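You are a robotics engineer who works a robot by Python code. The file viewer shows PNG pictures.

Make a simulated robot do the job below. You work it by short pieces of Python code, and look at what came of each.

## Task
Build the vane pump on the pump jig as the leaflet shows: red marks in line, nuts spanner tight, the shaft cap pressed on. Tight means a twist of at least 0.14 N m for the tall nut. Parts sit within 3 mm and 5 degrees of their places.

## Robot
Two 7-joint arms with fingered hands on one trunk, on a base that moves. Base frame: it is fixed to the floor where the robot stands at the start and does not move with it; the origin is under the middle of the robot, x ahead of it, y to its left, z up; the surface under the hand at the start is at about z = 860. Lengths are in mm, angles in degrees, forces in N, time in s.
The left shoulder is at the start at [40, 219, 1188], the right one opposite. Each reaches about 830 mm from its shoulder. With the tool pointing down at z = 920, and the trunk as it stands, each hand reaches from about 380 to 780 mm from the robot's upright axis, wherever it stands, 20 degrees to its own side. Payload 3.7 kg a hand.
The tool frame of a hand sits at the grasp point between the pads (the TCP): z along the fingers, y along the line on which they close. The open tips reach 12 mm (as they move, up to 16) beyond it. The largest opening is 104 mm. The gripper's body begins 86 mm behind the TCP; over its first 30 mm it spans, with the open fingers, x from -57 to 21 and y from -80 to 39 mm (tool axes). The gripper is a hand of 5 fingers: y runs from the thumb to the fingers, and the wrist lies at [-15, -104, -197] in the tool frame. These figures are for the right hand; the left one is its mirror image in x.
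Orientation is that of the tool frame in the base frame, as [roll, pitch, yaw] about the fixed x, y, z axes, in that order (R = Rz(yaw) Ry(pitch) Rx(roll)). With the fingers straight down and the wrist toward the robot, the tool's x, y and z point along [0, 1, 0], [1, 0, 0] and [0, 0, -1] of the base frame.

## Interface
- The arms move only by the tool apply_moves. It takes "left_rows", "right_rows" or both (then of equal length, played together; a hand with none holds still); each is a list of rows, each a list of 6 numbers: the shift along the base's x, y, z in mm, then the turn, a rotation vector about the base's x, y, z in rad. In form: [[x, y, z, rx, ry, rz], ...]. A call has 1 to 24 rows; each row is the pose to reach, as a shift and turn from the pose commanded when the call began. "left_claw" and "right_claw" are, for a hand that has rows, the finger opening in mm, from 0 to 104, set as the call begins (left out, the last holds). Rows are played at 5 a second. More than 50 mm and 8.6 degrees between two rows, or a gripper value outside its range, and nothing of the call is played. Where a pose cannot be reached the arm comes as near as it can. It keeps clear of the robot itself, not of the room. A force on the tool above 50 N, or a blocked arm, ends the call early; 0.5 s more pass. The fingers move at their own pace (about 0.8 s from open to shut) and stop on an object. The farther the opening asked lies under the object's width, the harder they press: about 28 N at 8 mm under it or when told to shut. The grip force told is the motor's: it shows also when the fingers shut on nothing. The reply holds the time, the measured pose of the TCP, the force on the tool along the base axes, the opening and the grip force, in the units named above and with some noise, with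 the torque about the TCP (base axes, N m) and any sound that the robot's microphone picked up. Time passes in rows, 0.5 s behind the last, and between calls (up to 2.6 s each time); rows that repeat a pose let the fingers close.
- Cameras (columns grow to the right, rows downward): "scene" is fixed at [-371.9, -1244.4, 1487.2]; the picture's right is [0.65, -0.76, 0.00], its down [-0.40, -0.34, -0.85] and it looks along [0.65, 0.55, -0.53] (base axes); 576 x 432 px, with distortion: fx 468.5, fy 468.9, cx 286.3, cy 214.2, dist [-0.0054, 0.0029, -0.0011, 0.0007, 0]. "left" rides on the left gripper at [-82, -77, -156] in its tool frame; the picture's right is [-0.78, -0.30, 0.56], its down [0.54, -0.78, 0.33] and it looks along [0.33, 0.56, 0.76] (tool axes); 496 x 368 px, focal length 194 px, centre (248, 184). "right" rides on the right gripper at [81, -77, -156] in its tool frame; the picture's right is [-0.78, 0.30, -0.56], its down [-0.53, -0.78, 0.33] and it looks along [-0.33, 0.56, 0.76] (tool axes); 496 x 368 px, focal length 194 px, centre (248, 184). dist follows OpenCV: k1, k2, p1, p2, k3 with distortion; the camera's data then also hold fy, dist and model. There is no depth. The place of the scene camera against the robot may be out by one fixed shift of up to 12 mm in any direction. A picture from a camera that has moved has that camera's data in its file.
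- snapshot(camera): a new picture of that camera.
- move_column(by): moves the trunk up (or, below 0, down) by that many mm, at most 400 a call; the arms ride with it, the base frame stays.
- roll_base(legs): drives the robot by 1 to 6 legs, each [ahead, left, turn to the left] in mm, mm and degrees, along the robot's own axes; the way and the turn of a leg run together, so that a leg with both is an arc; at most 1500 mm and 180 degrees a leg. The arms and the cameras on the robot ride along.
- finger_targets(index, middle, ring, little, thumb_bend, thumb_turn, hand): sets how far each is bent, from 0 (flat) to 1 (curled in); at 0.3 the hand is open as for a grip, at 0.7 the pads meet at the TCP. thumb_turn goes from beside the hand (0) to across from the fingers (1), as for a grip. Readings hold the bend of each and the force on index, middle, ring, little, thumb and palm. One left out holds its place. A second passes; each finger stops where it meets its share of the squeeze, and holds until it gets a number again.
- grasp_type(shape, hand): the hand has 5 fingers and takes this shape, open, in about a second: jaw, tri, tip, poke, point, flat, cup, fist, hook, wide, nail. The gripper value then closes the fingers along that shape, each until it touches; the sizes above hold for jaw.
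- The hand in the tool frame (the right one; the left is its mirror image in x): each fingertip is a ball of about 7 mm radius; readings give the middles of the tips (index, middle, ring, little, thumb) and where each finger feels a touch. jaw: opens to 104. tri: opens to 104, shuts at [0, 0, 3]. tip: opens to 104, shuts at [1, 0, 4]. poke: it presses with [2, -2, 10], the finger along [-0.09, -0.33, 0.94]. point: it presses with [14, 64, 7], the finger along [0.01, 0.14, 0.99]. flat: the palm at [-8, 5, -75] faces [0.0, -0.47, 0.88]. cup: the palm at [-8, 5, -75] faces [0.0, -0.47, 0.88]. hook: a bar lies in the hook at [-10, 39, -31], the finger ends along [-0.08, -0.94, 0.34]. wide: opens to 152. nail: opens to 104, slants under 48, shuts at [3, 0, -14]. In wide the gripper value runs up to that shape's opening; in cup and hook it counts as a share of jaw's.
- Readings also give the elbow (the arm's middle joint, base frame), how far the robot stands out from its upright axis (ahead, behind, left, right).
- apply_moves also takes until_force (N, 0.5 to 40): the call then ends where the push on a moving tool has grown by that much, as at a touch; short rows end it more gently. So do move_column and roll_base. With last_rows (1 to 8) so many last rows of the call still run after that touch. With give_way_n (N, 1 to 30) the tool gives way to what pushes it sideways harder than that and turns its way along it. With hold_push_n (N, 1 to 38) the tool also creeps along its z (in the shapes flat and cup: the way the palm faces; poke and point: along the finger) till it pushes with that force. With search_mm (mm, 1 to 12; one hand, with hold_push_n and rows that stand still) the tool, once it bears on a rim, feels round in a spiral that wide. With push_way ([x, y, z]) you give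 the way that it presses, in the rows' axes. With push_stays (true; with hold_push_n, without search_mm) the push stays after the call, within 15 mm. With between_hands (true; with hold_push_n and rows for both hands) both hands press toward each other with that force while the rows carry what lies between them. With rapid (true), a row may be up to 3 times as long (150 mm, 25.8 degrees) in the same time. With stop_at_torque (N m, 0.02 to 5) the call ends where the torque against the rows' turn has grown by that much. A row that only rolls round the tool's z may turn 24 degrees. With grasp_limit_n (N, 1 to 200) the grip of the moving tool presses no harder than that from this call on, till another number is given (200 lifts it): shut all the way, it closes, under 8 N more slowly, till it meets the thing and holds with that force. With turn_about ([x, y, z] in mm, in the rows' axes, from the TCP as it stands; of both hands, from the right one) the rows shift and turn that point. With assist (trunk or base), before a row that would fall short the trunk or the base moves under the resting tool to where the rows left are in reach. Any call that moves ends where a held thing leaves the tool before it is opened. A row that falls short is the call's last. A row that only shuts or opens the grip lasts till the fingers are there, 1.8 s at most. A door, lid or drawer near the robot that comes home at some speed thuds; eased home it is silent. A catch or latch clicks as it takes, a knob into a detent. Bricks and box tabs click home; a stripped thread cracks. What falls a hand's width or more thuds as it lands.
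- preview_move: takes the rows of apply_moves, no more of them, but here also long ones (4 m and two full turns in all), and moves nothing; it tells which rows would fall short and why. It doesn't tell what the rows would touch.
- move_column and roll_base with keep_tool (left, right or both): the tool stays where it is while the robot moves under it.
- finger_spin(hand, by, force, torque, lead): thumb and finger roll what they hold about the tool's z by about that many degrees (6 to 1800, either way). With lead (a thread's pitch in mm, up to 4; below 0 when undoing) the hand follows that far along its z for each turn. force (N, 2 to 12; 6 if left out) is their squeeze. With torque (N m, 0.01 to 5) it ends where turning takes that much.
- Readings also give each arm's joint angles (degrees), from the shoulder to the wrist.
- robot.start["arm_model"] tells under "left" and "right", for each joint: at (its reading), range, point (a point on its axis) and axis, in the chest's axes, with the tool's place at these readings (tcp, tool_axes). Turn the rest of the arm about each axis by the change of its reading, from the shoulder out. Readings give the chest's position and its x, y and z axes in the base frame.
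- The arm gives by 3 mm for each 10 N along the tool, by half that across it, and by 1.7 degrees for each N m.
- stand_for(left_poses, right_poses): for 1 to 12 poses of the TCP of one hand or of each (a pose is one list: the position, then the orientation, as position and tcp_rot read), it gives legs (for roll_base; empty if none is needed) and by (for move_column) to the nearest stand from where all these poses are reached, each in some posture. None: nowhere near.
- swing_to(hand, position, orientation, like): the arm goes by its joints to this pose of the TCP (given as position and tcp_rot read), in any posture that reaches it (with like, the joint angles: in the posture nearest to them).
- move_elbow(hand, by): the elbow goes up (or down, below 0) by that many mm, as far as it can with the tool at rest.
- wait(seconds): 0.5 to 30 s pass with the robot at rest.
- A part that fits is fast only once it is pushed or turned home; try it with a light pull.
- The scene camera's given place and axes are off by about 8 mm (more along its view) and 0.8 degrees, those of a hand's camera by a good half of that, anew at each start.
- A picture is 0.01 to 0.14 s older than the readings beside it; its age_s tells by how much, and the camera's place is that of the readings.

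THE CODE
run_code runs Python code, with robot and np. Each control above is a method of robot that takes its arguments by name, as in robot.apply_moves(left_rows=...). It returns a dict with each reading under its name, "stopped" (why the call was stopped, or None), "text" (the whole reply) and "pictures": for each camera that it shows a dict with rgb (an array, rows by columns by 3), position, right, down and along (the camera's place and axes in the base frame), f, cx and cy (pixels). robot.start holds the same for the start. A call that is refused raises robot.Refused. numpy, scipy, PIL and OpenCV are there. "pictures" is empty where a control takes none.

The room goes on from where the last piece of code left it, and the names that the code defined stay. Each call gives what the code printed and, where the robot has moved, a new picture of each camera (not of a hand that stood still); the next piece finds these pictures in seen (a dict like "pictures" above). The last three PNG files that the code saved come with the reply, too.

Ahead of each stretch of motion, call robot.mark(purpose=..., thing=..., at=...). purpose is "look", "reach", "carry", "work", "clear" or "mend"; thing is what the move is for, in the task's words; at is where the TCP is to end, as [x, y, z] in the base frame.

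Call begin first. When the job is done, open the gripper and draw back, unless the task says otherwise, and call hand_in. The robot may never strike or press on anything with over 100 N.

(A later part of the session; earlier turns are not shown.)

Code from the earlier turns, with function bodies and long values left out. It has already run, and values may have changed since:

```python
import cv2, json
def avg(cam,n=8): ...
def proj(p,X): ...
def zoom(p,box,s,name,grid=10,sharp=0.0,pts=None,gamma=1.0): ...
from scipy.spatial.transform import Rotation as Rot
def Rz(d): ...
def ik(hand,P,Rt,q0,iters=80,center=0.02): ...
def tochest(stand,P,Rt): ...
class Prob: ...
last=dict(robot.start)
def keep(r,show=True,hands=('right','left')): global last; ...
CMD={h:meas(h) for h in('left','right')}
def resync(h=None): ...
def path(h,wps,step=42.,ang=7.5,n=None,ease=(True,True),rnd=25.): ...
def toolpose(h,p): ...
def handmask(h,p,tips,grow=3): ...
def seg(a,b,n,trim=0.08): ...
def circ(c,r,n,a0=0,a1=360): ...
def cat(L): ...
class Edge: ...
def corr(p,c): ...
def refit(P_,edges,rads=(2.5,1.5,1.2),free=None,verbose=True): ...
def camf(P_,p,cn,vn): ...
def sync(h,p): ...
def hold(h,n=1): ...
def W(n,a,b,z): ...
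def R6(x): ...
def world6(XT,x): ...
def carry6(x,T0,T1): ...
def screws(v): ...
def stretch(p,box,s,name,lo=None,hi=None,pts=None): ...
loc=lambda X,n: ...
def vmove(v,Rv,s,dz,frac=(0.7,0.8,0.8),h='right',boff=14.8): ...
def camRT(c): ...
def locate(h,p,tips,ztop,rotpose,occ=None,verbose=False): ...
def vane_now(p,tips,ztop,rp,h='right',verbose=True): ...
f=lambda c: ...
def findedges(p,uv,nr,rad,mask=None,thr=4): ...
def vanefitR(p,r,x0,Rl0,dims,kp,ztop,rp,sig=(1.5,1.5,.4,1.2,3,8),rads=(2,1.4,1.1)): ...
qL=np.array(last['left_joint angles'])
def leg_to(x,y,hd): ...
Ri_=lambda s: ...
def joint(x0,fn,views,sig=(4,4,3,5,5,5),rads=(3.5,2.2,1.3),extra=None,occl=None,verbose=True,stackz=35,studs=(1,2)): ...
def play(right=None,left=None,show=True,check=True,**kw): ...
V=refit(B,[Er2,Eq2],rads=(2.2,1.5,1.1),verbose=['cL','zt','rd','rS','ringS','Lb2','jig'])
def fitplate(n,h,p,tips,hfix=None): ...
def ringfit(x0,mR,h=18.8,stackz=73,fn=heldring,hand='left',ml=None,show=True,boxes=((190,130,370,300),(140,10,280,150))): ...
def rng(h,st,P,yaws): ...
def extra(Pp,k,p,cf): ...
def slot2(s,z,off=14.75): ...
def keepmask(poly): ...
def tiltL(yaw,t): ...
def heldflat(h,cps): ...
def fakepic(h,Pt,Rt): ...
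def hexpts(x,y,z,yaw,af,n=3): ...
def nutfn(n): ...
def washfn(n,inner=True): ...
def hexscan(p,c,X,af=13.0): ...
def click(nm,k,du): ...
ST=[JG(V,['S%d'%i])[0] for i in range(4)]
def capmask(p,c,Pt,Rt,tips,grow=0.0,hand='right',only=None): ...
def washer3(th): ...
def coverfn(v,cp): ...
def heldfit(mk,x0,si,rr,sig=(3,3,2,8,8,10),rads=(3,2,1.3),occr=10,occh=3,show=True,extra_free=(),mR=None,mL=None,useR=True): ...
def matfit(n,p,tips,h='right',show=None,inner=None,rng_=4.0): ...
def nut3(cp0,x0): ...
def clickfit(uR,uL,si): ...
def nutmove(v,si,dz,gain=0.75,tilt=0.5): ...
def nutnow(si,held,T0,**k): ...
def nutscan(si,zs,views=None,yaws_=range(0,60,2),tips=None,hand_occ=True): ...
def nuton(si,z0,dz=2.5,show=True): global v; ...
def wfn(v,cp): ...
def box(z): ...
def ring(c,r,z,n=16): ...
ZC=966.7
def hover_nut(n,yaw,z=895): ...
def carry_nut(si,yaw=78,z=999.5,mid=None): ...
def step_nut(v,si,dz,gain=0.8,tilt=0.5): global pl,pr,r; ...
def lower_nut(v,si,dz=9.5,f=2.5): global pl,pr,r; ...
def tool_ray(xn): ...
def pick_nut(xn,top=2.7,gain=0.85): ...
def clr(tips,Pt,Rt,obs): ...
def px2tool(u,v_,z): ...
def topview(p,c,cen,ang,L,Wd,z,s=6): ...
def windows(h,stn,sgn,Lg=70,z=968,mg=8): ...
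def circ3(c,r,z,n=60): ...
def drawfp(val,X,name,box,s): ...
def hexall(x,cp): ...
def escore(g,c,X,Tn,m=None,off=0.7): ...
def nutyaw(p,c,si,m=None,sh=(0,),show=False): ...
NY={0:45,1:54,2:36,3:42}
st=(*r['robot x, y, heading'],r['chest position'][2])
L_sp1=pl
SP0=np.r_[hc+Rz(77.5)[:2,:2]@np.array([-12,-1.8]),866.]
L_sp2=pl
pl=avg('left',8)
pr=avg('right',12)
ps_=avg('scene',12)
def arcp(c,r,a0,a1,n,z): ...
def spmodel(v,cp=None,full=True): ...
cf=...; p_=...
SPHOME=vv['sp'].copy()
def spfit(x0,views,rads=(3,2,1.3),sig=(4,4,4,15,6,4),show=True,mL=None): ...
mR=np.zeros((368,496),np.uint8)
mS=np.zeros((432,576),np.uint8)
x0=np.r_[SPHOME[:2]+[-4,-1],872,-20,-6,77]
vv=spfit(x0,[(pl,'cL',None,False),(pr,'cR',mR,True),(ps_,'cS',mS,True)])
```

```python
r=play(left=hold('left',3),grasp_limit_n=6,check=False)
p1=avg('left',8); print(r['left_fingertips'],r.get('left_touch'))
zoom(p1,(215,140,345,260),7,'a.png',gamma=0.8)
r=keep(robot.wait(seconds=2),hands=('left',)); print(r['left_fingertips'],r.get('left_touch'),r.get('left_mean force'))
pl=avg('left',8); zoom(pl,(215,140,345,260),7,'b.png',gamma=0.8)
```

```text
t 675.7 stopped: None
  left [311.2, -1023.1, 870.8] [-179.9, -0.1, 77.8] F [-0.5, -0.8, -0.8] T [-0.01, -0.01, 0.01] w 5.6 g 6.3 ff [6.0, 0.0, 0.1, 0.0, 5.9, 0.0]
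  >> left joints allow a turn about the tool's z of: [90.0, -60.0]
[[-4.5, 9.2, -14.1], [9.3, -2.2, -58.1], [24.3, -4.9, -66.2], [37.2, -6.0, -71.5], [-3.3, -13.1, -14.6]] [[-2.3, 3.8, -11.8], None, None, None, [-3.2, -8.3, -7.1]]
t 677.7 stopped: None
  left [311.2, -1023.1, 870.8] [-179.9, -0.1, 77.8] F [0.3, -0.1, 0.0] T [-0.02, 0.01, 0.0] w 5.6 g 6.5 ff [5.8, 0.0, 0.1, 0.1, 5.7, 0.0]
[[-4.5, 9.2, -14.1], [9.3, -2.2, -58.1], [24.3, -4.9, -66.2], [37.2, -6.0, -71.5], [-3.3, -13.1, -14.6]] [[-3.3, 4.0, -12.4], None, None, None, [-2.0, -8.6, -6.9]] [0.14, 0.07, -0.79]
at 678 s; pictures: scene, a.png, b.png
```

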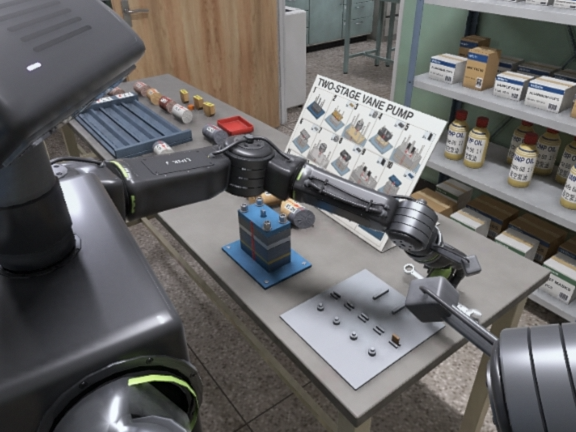

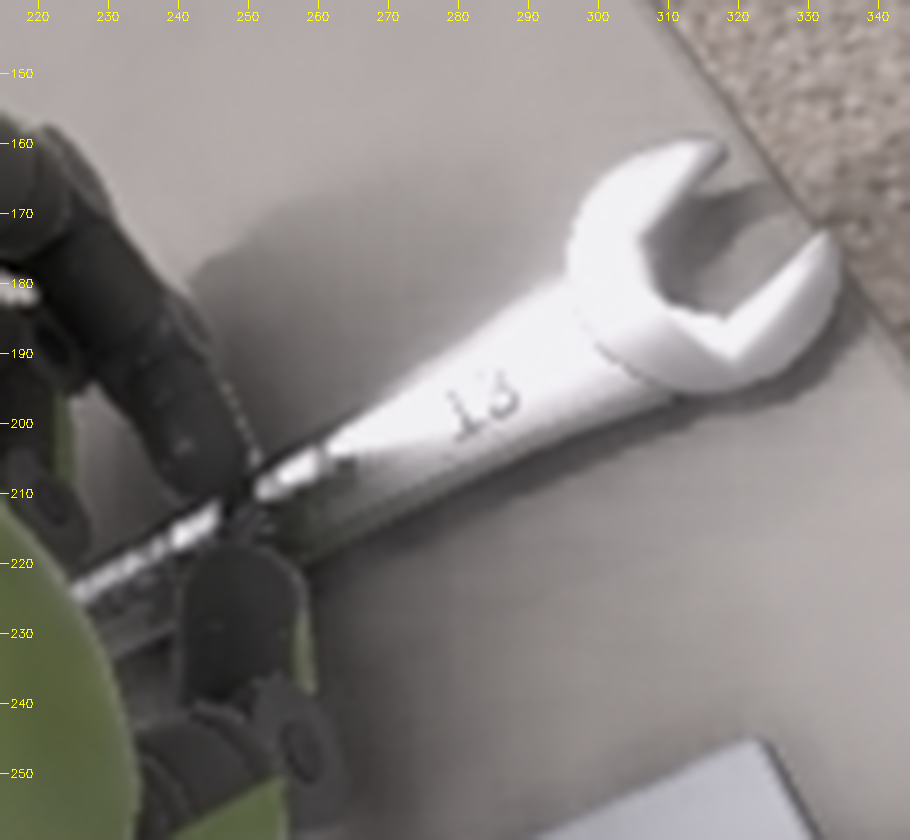

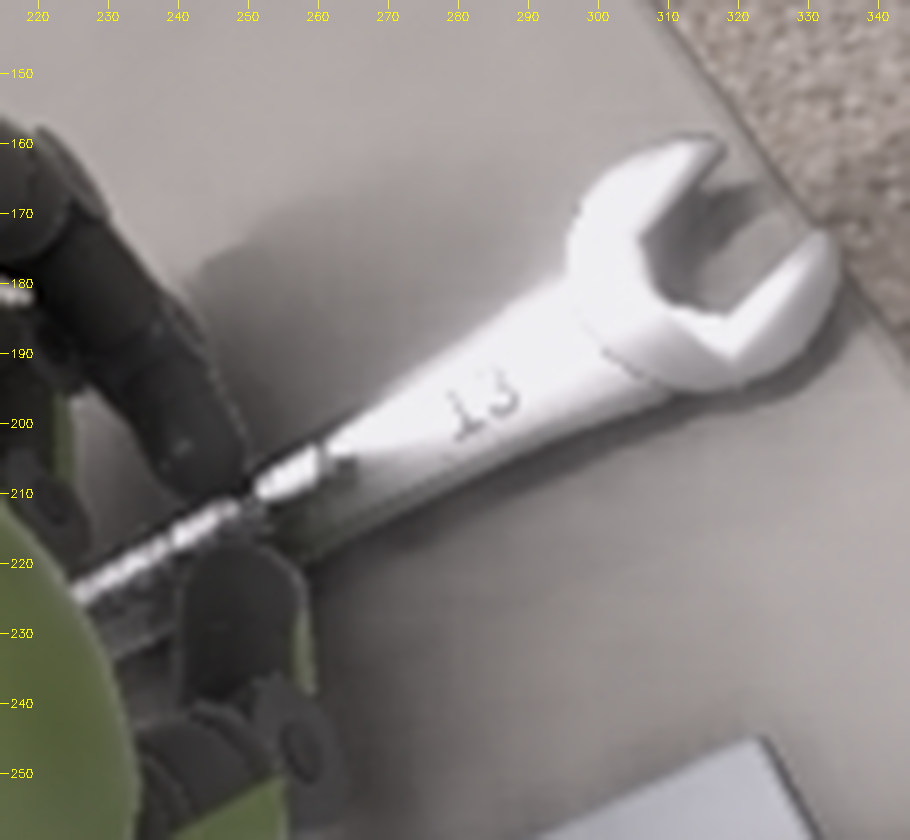

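```python
PIN=np.array([68.,1.8,-3])
def spmodelP(v,cp=None,full=True):
    x=v['spp']; return spmodel({**v,'sp':np.r_[x[:3]-R6(x)@PIN,x[3:]]},cp,full)
pr=avg('right',12); ps_=avg('scene',12)
Pt,Rt=toolpose('left',pl)
res=[]
for roll0 in (-14,-20,-26):
    Pp=Prob(); Pp.v=dict(V); Pp.add('spp',np.r_[Pt+Rt@np.array([-3,-2.3,-9.7]),roll0,-4,75.5],(0.8,2.5,0.8,8,4,4)); es=[]; cfs=[]
    Pp.add('vw0',np.zeros(9),(.001,)*9); Pp.add('vw1',np.zeros(9),(.1,.1,.1,2,2,2,.001,.001,.001)); Pp.add('vw2',np.zeros(9),(.1,.1,.1,2,2,2,.001,.001,.001))
    for k,(p_,cn,m,full) in enumerate([(pl,'cL',np.zeros((368,496),np.uint8),False),(pr,'cR',mR,True),(ps_,'cS',mS,True)]):
        cf=camf(Pp,p_,cn,'vw%d'%k); cfs.append(cf); es.append(Edge(p_,cf,(lambda v,cp,full=full:spmodelP(v,cp,full)),m))
    vv=refit(Pp,es,rads=(2,1.5,1.2),free=['spp','vw1','vw2']); x=vv['spp']; res.append(vv)
    print('pinch in tool',Rt.T@(x[:3]-Pt),'seat',Rt.T@(x[:3]-R6(x)@PIN-Pt))
vv=res[1]
for k,(p_,full) in enumerate([(pl,False),(pr,True),(ps_,True)]):
    uv=proj(cfs[k](vv),spmodelP(vv,None,full)[0]); lo=np.maximum(uv.min(0)-12,0).astype(int); hi=(uv.max(0)+12).astype(int)
    zoom(p_,(lo[0],lo[1],hi[0],hi[1]),int(1000/(hi-lo).max()),'abc'[k]+'.png',pts=uv)
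```

```text
spp [  307.72 -1023.97   879.97   -15.13    -3.75    75.21] +- [0.33 0.14 0.55 1.18 0.36 0.25]
vw1 [-0.01 -0.03  0.04  0.11  0.1  -0.17  0.    0.   -0.  ] +- [0.09 0.09 0.09 1.17 1.24 1.54 0.   0.   0.  ]
vw2 [ 0.03  0.02  0.02  0.09 -0.41  2.66  0.   -0.   -0.  ] +- [0.08 0.08 0.09 1.35 1.29 1.79 0.   0.   0.  ]
wrms 0.695 160
pinch in tool [-3.53 -2.21 -9.94] seat [-71.59  -3.77  -9.02]
spp [  307.73 -1023.98   879.99   -15.69    -3.88    75.23] +- [0.33 0.14 0.55 1.23 0.36 0.25]
vw1 [-0.01 -0.03  0.04  0.11  0.16 -0.18  0.    0.   -0.  ] +- [0.09 0.09 0.09 1.17 1.24 1.54 0.   0.   0.  ]
vw2 [ 0.03  0.01  0.01  0.1  -0.48  2.67  0.   -0.   -0.  ] +- [0.08 0.08 0.09 1.35 1.29 1.79 0.   0.   0.  ]
wrms 0.685 158
pinch in tool [-3.53 -2.2  -9.96] seat [-71.6   -3.73  -8.91]
spp [  307.75 -1023.96   879.97   -15.53    -3.81    75.2 ] +- [0.33 0.14 0.55 1.2  0.36 0.25]
vw1 [-0.01 -0.03  0.04  0.03  0.09 -0.14  0.    0.   -0.  ] +- [0.09 0.09 0.09 1.17 1.24 1.54 0.   0.   0.  ]
vw2 [ 0.03  0.02  0.02  0.08 -0.42  2.62  0.   -0.   -0.  ] +- [0.08 0.08 0.09 1.35 1.29 1.79 0.   0.   0.  ]
wrms 0.689 159
pinch in tool [-3.51 -2.19 -9.94] seat [-71.58  -3.77  -8.96]
at 678 s; pictures: a.png, b.png, c.png
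```

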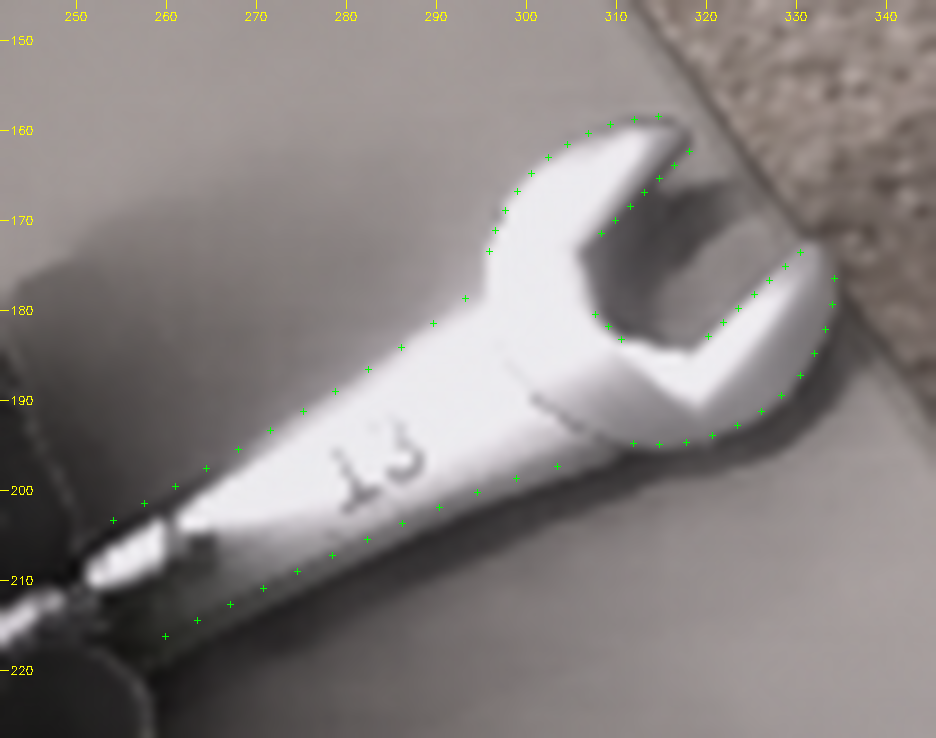

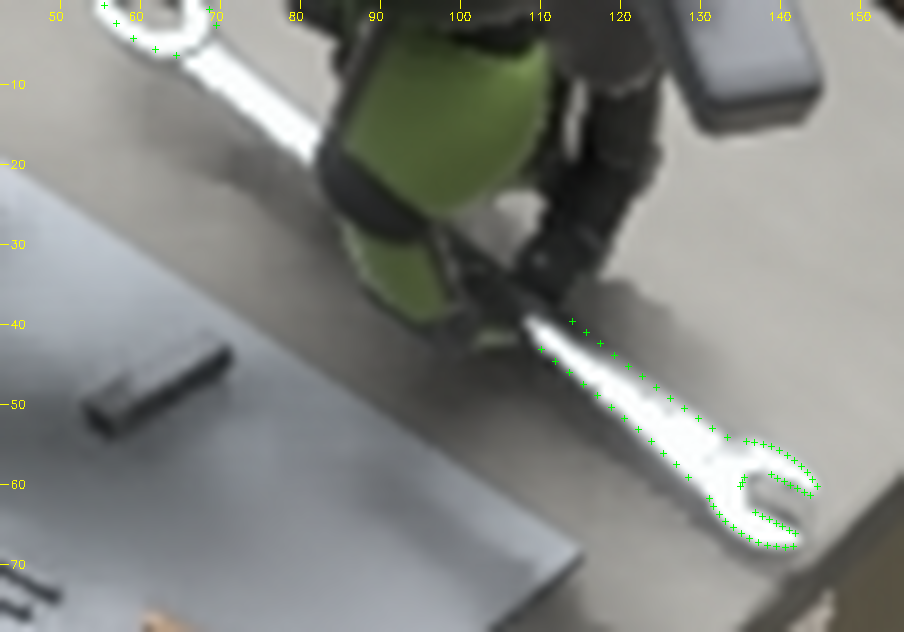

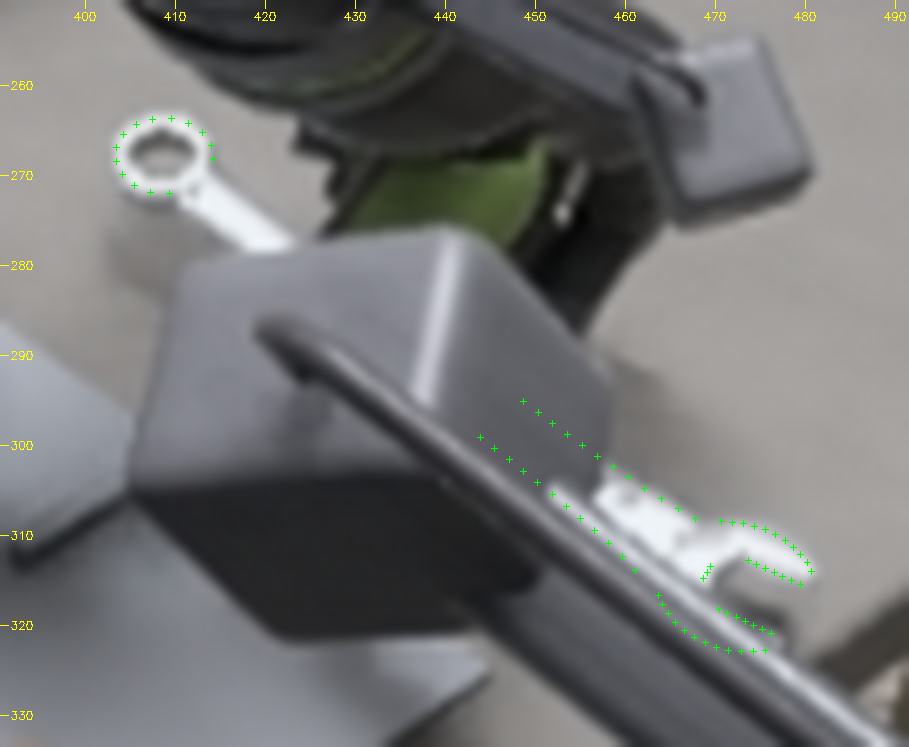

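```python
x=vv['spp'].copy(); x[3]=-17.5
HR=Rt.T@R6(x); HP=Rt.T@(x[:3]-R6(x)@PIN-Pt); print(HP,HR)
JY=-12.03; JA=15.2
def sp_pose(si,th,s=0.,z=979.3,lat=0.):
    a=np.radians(th+JY+JA); seat=np.r_[ST[si][:2]+s*np.array([np.cos(a),np.sin(a)])+lat*np.array([-np.sin(a),np.cos(a)]),z]
    R=Rz(th+JY)@HR.T; return seat-R@HP,R
def reachR(h,stn,P,R,q0=None):
    p,Rc=tochest(stn,P,R); return ik(h,p,Rc,q0 if q0 is not None else qL,iters=60,center=0.1)
print(last['chest position'],st, last['left_joint angles'])
for cz in (1167,1225):
  stn=(*st[:3],cz)
  for si,ths in ((2,range(65,-80,-15)),(0,range(135,20,-15)),(3,range(130,-50,-15)),(1,range(-25,-130,-15))):
    out=[]
    for th in ths:
        q,e,mg=reachR('left',stn,*sp_pose(si,th)); out.append((th,int(mg) if e<1 else -1))
    print(cz,si,out)
```

```text
[-71.6   -3.77  -8.95] [[ 1.    0.05 -0.05]
 [ 0.03 -0.95 -0.31]
 [-0.06  0.3  -0.95]]
[-291.5, -863.0, 1164.3] (-291.2, -859.0, -17.3, 1166.7) [82.2, 12.5, -95.9, 70.4, 49.3, -66.6, 74.4]
1167 2 [(65, 37), (50, 36), (35, 34), (20, 31), (5, 28), (-10, 25), (-25, 22), (-40, 19), (-55, 18), (-70, 16)]
1167 0 [(135, 13), (120, 18), (105, 24), (90, 31), (75, 37), (60, 38), (45, 35), (30, 32)]
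1167 3 [(130, 22), (115, 28), (100, 34), (85, 38), (70, 38), (55, 36), (40, 33), (25, 29), (10, 26), (-5, 22), (-20, 20), (-35, 17)]
1167 1 [(-25, 24), (-40, 21), (-55, 19), (-70, 18), (-85, 17), (-100, 15), (-115, 14)]
1225 2 [(65, 42), (50, 43), (35, 40), (20, 36), (5, 32), (-10, 29), (-25, 26), (-40, 23), (-55, 21), (-70, 20)]
1225 0 [(135, 14), (120, 19), (105, 25), (90, 31), (75, 37), (60, 43), (45, 43), (30, 39)]
1225 3 [(130, 23), (115, 28), (100, 34), (85, 41), (70, 46), (55, 43), (40, 39), (25, 35), (10, 31), (-5, 27), (-20, 24), (-35, 22)]
1225 1 [(-25, 28), (-40, 25), (-55, 23), (-70, 22), (-85, 20), (-100, 19), (-115, 18)]
at 678 s; pictures: none, as the robot has not moved
```

```python
resync('left'); P0,R0=CMD['left']
P,R=sp_pose(0,72,s=18,z=1001)
Rmid=Rot.from_rotvec(0.6*Rot.from_matrix(R@R0.T).as_rotvec()).as_matrix()@R0
mid=P0+(P-P0)*0.42; mid[2]=1004; end=P+[0,0,10]
ps=path('left',[(P0+[0,0,30],None),(mid,Rmid),(end,R),(P,R)],rnd=20,step=34,ang=5)
for p_,R_ in ps: print(np.round(loc(p_,'jig')[:2]),round(p_[2]),round((p_+R_@HP)[2]))
robot.mark(purpose='carry',thing='spanner',at=[float(x) for x in sp_pose(0,72)[0]])
r=play(left=ps)
pl=avg('left',10); sync('left',pl); print(r['left_fingertips'],r.get('left_touch'),r['left_elbow'])
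zoom(pl,(230,80,420,260),5,'a.png',gamma=0.9)
```

```text
[ 188. -313.] 886 895
[ 183. -300.] 907 916
[ 171. -274.] 923 932
[ 160. -247.] 938 947
[ 148. -219.] 953 963
[ 137. -192.] 968 978
[ 125. -165.] 983 994
[ 114. -138.] 998 1009
[ 101. -108.] 1004 1015
[ 88. -78.] 1003 1014
[ 75. -48.] 1002 1014
[ 62. -17.] 1001 1013
[49. 13.] 1001 1013
[37. 44.] 1000 1012
[24. 74.] 999 1012
[ 11. 104.] 998 1011
[  2. 124.] 995 1009
[  1. 127.] 988 1001
t 682.4 stopped: None
  left [219.7, -553.6, 986.0] [-162.0, 3.0, 63.0] F [0.4, 0.6, -0.1] T [-0.01, 0.02, -0.01] w 6.6 g 5.7 ff [7.0, 0.0, 0.0, 0.0, 5.4, 0.0]
  >> left joints allow a turn about the tool's z of: [90.0, -150.0]
sync left [ 219.89 -552.25  985.49] [-162.06    2.97   62.94]
[[-3.7, 9.8, -13.0], [9.3, -2.2, -58.1], [24.3, -4.9, -66.2], [37.2, -6.0, -71.5], [-3.1, -13.1, -15.2]] [[-3.6, 5.2, -10.0], None, None, None, [-1.7, -7.4, -7.4]] [-60.0, -373.9, 1171.7]
at 682 s; pictures: scene, left, a.png
```

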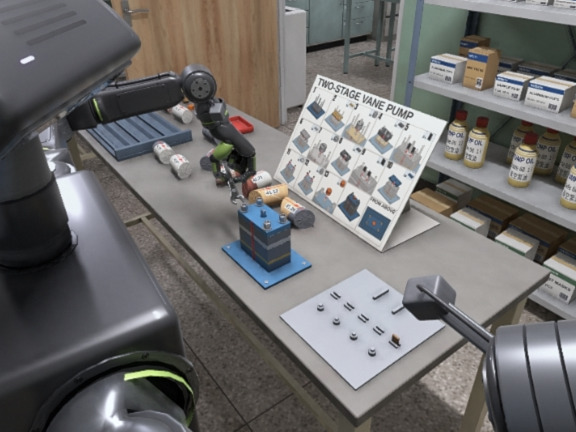

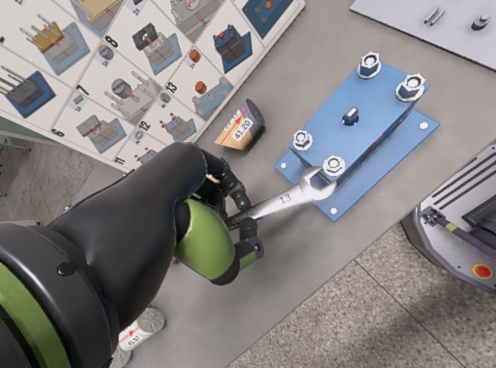

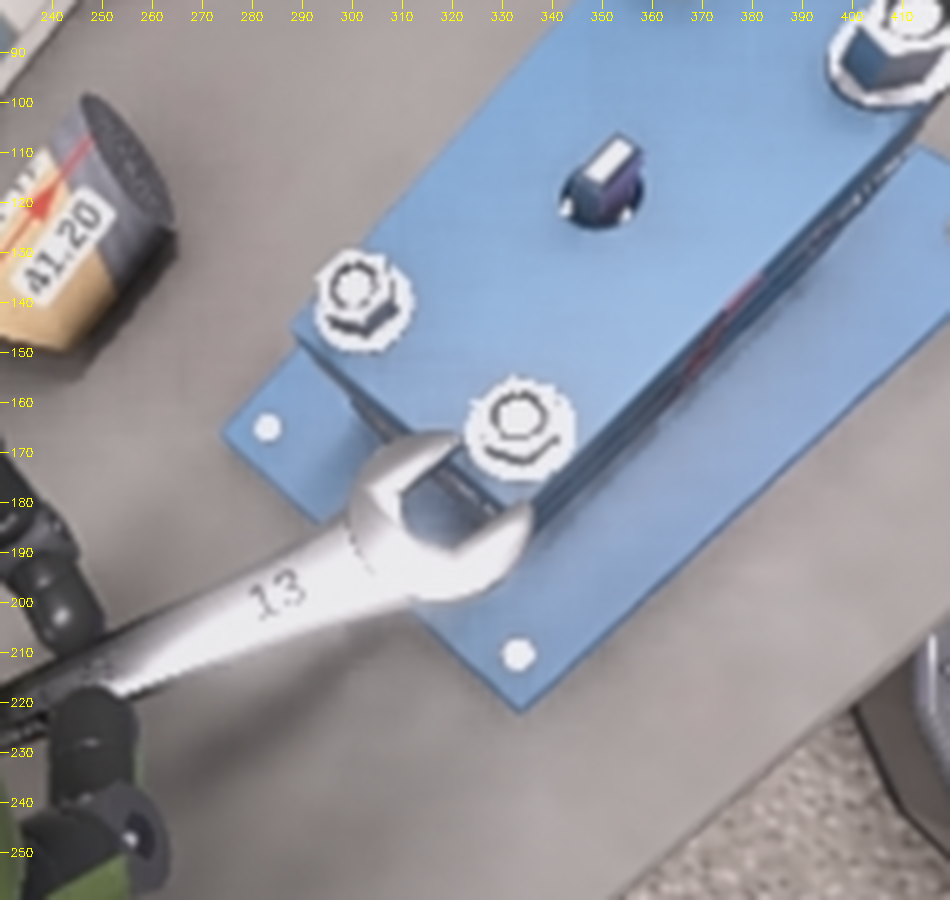

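```python
ps_=avg('scene',12); pr=avg('right',8)
zoom(ps_,(205,155,295,235),11,'b.png',sharp=0.5)
Pt,Rt=toolpose('left',pl)
print(proj(corr(pr,V['cR']),np.array([[192,-677,980.]])))
for pit in (0,6,12):
    Pp=Prob(); Pp.v=dict(V); Pp.add('spp',np.r_[Pt+Rt@np.array([-3,-1.2,-8.7]),3,-pit,58],(1.5,1.5,0.8,6,8,5))
    Pp.add('vw0',np.zeros(9),(.001,)*9); cf=camf(Pp,pl,'cL','vw0')
    x=Pp.v['spp']
    # start yaw from the picture
    best=max((escore(cv2.GaussianBlur(pl['rgbf'].astype(np.float32),(0,0),0.6),cf(Pp.v),*spmodelP({**V,'spp':np.r_[x[:3]+dx*Rz(60)[:,0],3,-pit,yw]},None,False)),yw,dx) for yw in np.arange(52,66,0.5) for dx in (-3,-2,-1,0,1,2,3))
    Pp.v['spp']=np.r_[x[:3]+best[2]*Rz(60)[:,0],3,-pit,best[1]]
    vv=refit(Pp,[Edge(pl,cf,lambda v,cp:spmodelP(v,cp,False),np.zeros((368,496),np.uint8))],rads=(2,1.5,1.2),free=['spp']); x=vv['spp']
    print(best,'pinch in tool',Rt.T@(x[:3]-Pt),'seat',x[:3]-R6(x)@PIN)
uv=proj(cf(vv),spmodelP(vv,None,False)[0]); zoom(pl,(245,150,345,225),10,'a.png',pts=uv)
zoom(ps_,(205,155,295,235),11,'c.png',pts=proj(corr(ps_,V['cS']),spmodelP(vv,None,True)[0]))
```

```text
[[-643.1 -388.5]]
spp [ 219.86 -555.11  994.25    6.76   -5.87   56.78] +- [0.21 0.17 0.78 2.43 1.49 0.25]
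wrms 0.611 56
(np.float64(6.8256635665893555), np.float64(55.5), 0) pinch in tool [-3.02 -1.44 -8.59] seat [ 184.09 -612.9   990.06]
spp [ 219.83 -555.14  994.28    6.04   -6.33   56.82] +- [0.22 0.17 0.78 2.47 1.45 0.24]
wrms 0.618 56
(np.float64(7.310454368591309), np.float64(56.5), 0) pinch in tool [-3.06 -1.46 -8.61] seat [ 184.09 -612.91  989.57]
spp [ 219.81 -555.15  994.31    5.8    -6.52   56.85] +- [0.22 0.18 0.78 2.49 1.44 0.24]
wrms 0.622 56
(np.float64(6.874247074127197), np.float64(57.0), 0) pinch in tool [-3.07 -1.49 -8.64] seat [ 184.11 -612.92  989.38]
at 682 s; pictures: b.png, a.png, c.png
```

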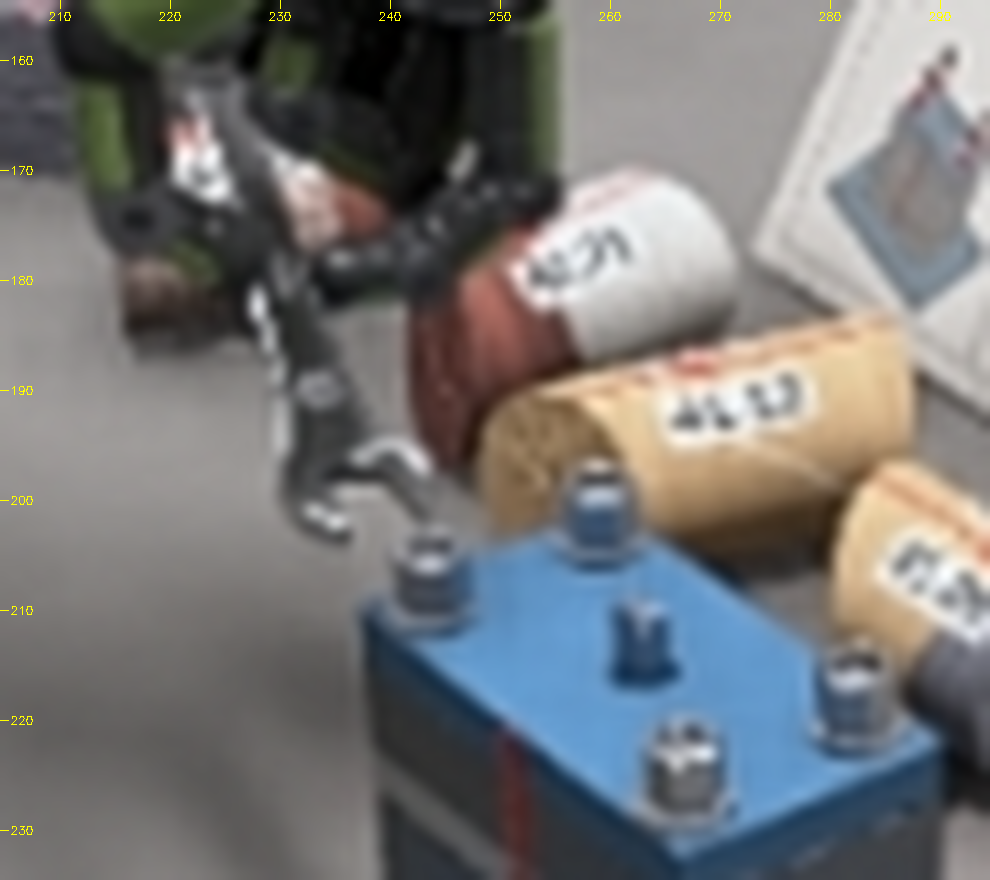

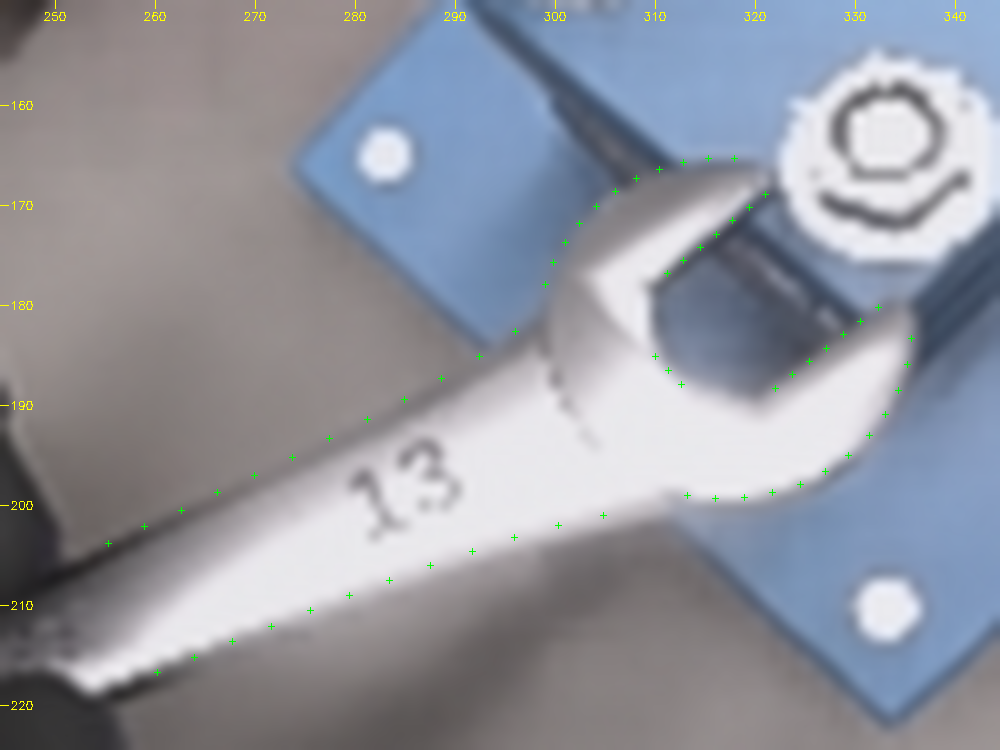

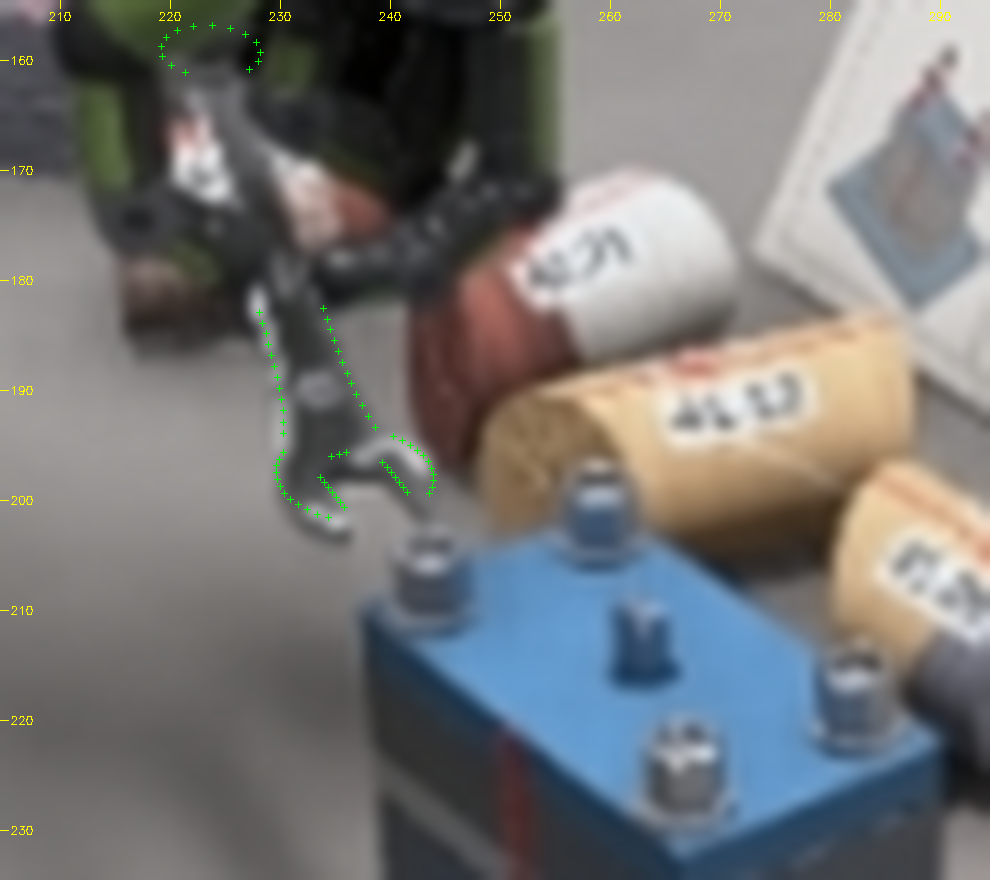

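```python
def JW(a,b,z): return W('jig',a,b,0)*[1,1,0]+[0,0,z]
def pumpfn(v,cp):
    L=[]; A,B=28.89,52.86; C=[JW(a,b,ZC) for a,b in((A,B),(-A,B),(-A,-B),(A,-B))]
    for i in range(4): L.append(seg(C[i],C[(i+1)%4],10 if i%2==0 else 16,.06))
    for i in range(4): L.append(circ((*ST[i][:2],981.),4.05,10))
    L.append(screws(v))
    return cat(L)
def spmask(p,c,x,grow=2.5):
    m=np.zeros(p['rgbf'].shape[:2],np.uint8); R=R6(x); o=x[:3]-R@PIN
    for P in (np.r_[arcp((1.6,0),14.8+grow,0,360,24,0)[0],arcp((1.6,0),14.8+grow,0,360,24,-6)[0]],np.array([(a,1.8+s*(w+grow),z) for a,w in((12,9.5),(160,10)) for s in(1,-1) for z in(0,-6)])):
        uv=proj(c,o+P@R.T); cv2.fillConvexPoly(m,cv2.convexHull(np.int32(np.round(uv))),1)
    return m
def spjoint(x0,sig=(1.5,1.5,1.0,4,6,4),usescene=True,show=True,si=None,mS_=None,rads=(2.5,1.8,1.2),inner=False):
    import io,contextlib
    Pp=Prob(); Pp.v=dict(V); Pp.add('spp',np.array(x0,float),sig)
    Pp.add('vw0',np.zeros(9),(.12,.12,.12,1.5,1.5,1.5,.001,.001,.001)); Pp.add('vw1',np.zeros(9),(.08,.08,.08,2,2,2,.001,.001,.001))
    cf=camf(Pp,pl,'cL','vw0'); cs=camf(Pp,ps_,'cS','vw1'); hm=handmask('left',pl,last['left_fingertips'],2)
    es=[Edge(pl,cf,pumpfn,hm|spmask(pl,cf(Pp.v),x0))]
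    if usescene: es.append(Edge(ps_,cs,pumpfn,spmask(ps_,cs(Pp.v),x0)|(0 if mS_ is None else mS_)))
    with contextlib.redirect_stdout(io.StringIO()): v1=refit(Pp,es,rads=(3,2,1.3),free=['vw0']+(['vw1'] if usescene else []))
    # the spanner rides with the camera correction
    c0=corr(pl,V['cL']); c1=cf(v1); A0=np.stack([c0['right'],c0['down'],c0['along']],1); A1=np.stack([c1['right'],c1['down'],c1['along']],1)
    x1=carry6(np.array(x0,float),(c0['position'],A0),(c1['position'],A1))
    P2=Prob(); P2.v=dict(v1); P2.add('spp',x1,sig); mk=hm.copy()
    if si is not None and inner:
        uv=proj(c1,np.r_[circ((*ST[si][:2],981.),8.6,16)[0],circ((*ST[si][:2],975.),8.6,16)[0]]); cv2.fillConvexPoly(mk,cv2.convexHull(np.int32(np.round(uv))),1)
    es=[Edge(pl,cf,lambda v,cp:spmodelP(v,cp,False),mk)]
    if usescene: es.append(Edge(ps_,cs,lambda v,cp:spmodelP(v,cp,False),np.zeros((432,576),np.uint8) if mS_ is None else mS_))
    v2=refit(P2,es,rads=rads,free=['spp']); x=v2['spp']; seat=x[:3]-R6(x)@PIN
    Pt,Rt=toolpose('left',pl); dR=A1@A0.T; Tc=(c1['position']+dR@(Pt-c0['position']),dR@Rt)
    print('vw0',v1['vw0'][:6],'pinch in tool',Tc[1].T@(x[:3]-Tc[0]),'seat in tool',Tc[1].T@(seat-Tc[0]))
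    if si is not None:
        a=np.radians(x[5]+JA); d=seat-ST[si]; print('s %.2f lat %.2f ztop %.2f theta %.1f roll %.1f pitch %.1f'%(d[0]*np.cos(a)+d[1]*np.sin(a),-d[0]*np.sin(a)+d[1]*np.cos(a),seat[2],x[5]-JY,x[3],x[4]))
    if show:
        X=np.r_[spmodelP(v2,None,False)[0],pumpfn(v2,None)[0]]
        if si is not None: X=np.r_[X,hexall(np.r_[ST[si][:2],981,0,0,NY[si]],c1['position'])[0]]
        u=proj(c1,seat[None])[0]; zoom(pl,(u[0]-45,u[1]-45,u[0]+45,u[1]+35),11,'a.png',pts=proj(c1,X)); zoom(pl,(u[0]-30,u[1]-35,u[0]+35,u[1]+25),15,'b.png')
        u=proj(cs(v2),seat[None])[0]; zoom(ps_,(u[0]-30,u[1]-30,u[0]+30,u[1]+25),15,'c.png',pts=proj(cs(v2),spmodelP(v2,None,False)[0][::2]))
    return dict(x=x,Tc=Tc,c=c1,v=v2,seat=seat)
x0=vv['spp'].copy(); x0[4]=-8
F=spjoint(x0,si=0)
```

```text
spp [ 219.6  -556.85  993.05    1.2   -10.16   56.94] +- [0.24 0.16 0.89 1.38 0.8  0.23]
wrms 0.772 117
vw0 [ 0.11  0.11  0.01  0.58 -0.66  0.52] pinch in tool [-3.55 -1.33 -8.16] seat in tool [-70.24  -2.42   5.56]
s 18.86 lat 4.35 ztop 983.96 theta 69.0 roll 1.2 pitch -10.2
at 682 s; pictures: a.png, b.png, c.png
```

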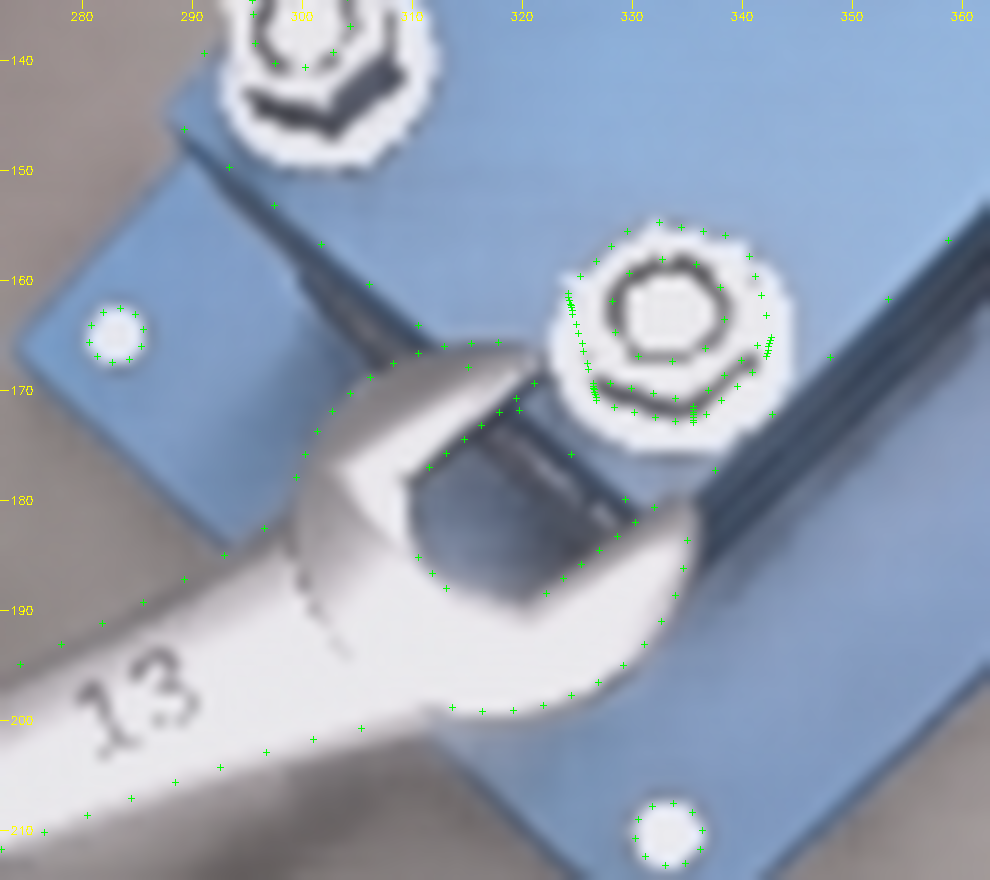

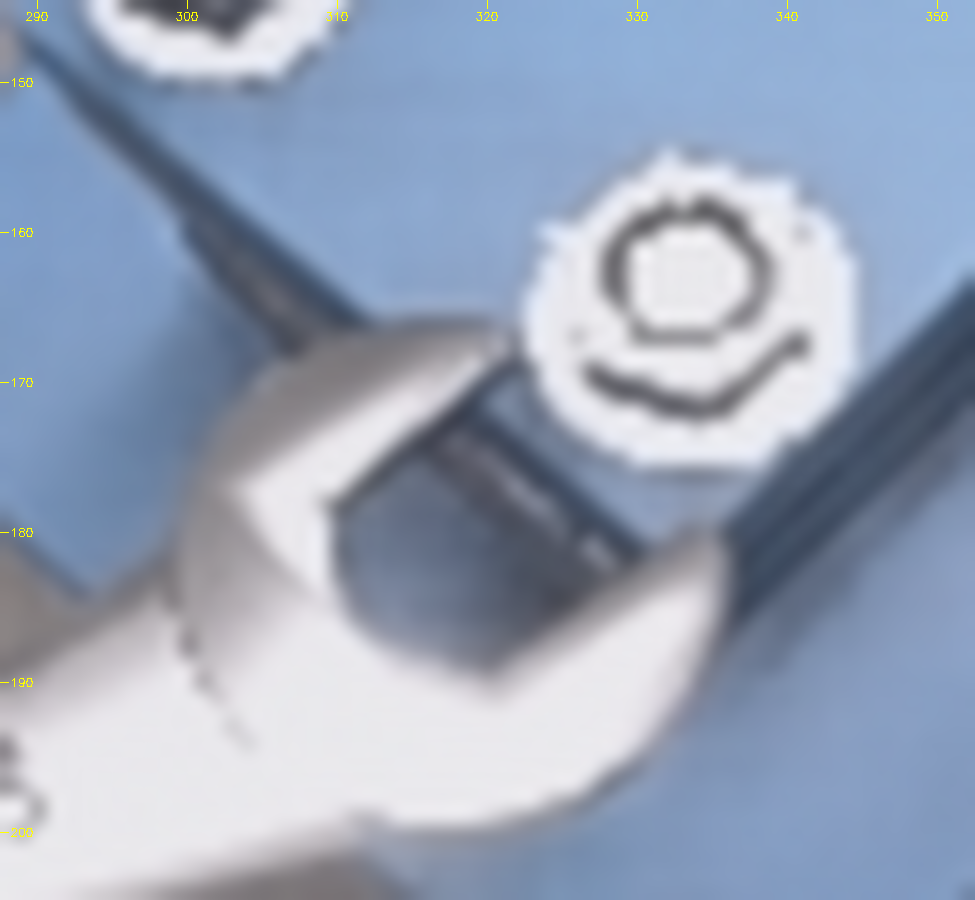

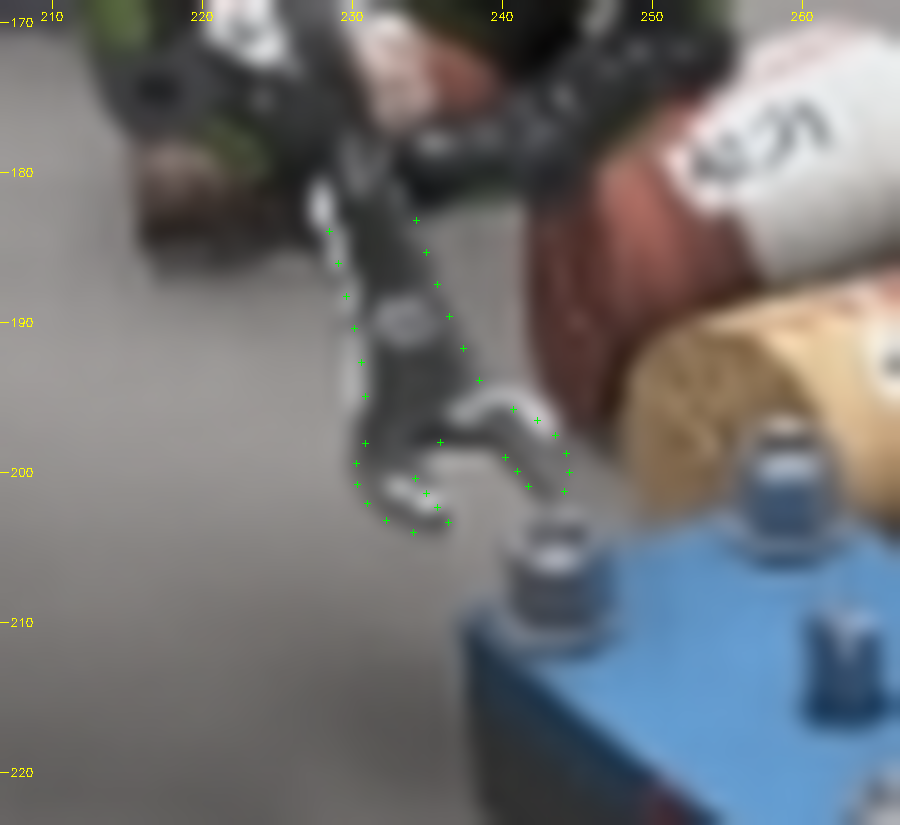

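```python
def sp_target(F,si,th,s,z,roll=0.,pitch=0.,lat=0.):
    x=F['x']; a=np.radians(th+JY+JA); seat=np.r_[ST[si][:2]+s*np.array([np.cos(a),np.sin(a)])+lat*np.array([-np.sin(a),np.cos(a)]),z]
    dR=R6(np.r_[0,0,0,roll,pitch,th+JY])@R6(x).T; Pc,Rc=F['Tc']
    return seat+dR@(Pc-F['seat']),dR@Rc
def sp_look(F,si,Tcmd=None,**k):
    global pl,ps_
    pl=avg('left',10); ps_=avg('scene',10)
    x0=carry6(F['x'],F['Tc'],toolpose('left',pl))
    G_=spjoint(x0,si=si,**k); CMD['left']=G_['Tc']; print(last['left_fingertips'][0],last['left_fingertips'][4],last.get('left_touch'))
    return G_
CMD['left']=F['Tc']
P,R=sp_target(F,0,72,17,980.5,roll=0,pitch=-2)
ps=path('left',[(P,R)],n=4)
r=play(left=ps,grasp_limit_n=8,check=False)
F=sp_look(F,0)
```

```text
t 683.5 stopped: None
  left [220.2, -555.6, 972.1] [-162.7, 11.5, 65.8] F [0.8, -0.3, -0.7] T [-0.01, -0.01, -0.04] w 5.6 g 8.1 ff [7.8, 0.0, 0.0, 0.0, 6.2, 0.1]
  >> left joints allow a turn about the tool's z of: [90.0, -150.0]
spp [ 221.42 -557.94  979.85    0.29   -0.44   59.87] +- [0.2  0.15 0.84 1.28 0.74 0.21]
wrms 0.875 119
vw0 [ 0.09  0.08  0.14  0.1  -0.37  1.25] pinch in tool [-3.91 -0.73 -7.96] seat in tool [-70.9   -2.39   4.11]
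s 17.00 lat -1.92 ztop 982.33 theta 71.9 roll 0.3 pitch -0.4
[-3.8, 9.0, -13.6] [-2.5, -12.9, -14.6] [[-3.7, 5.0, -9.6], None, None, None, [-2.7, -7.4, -6.8]]
at 684 s; pictures: scene, left, a.png, b.png, c.png
```

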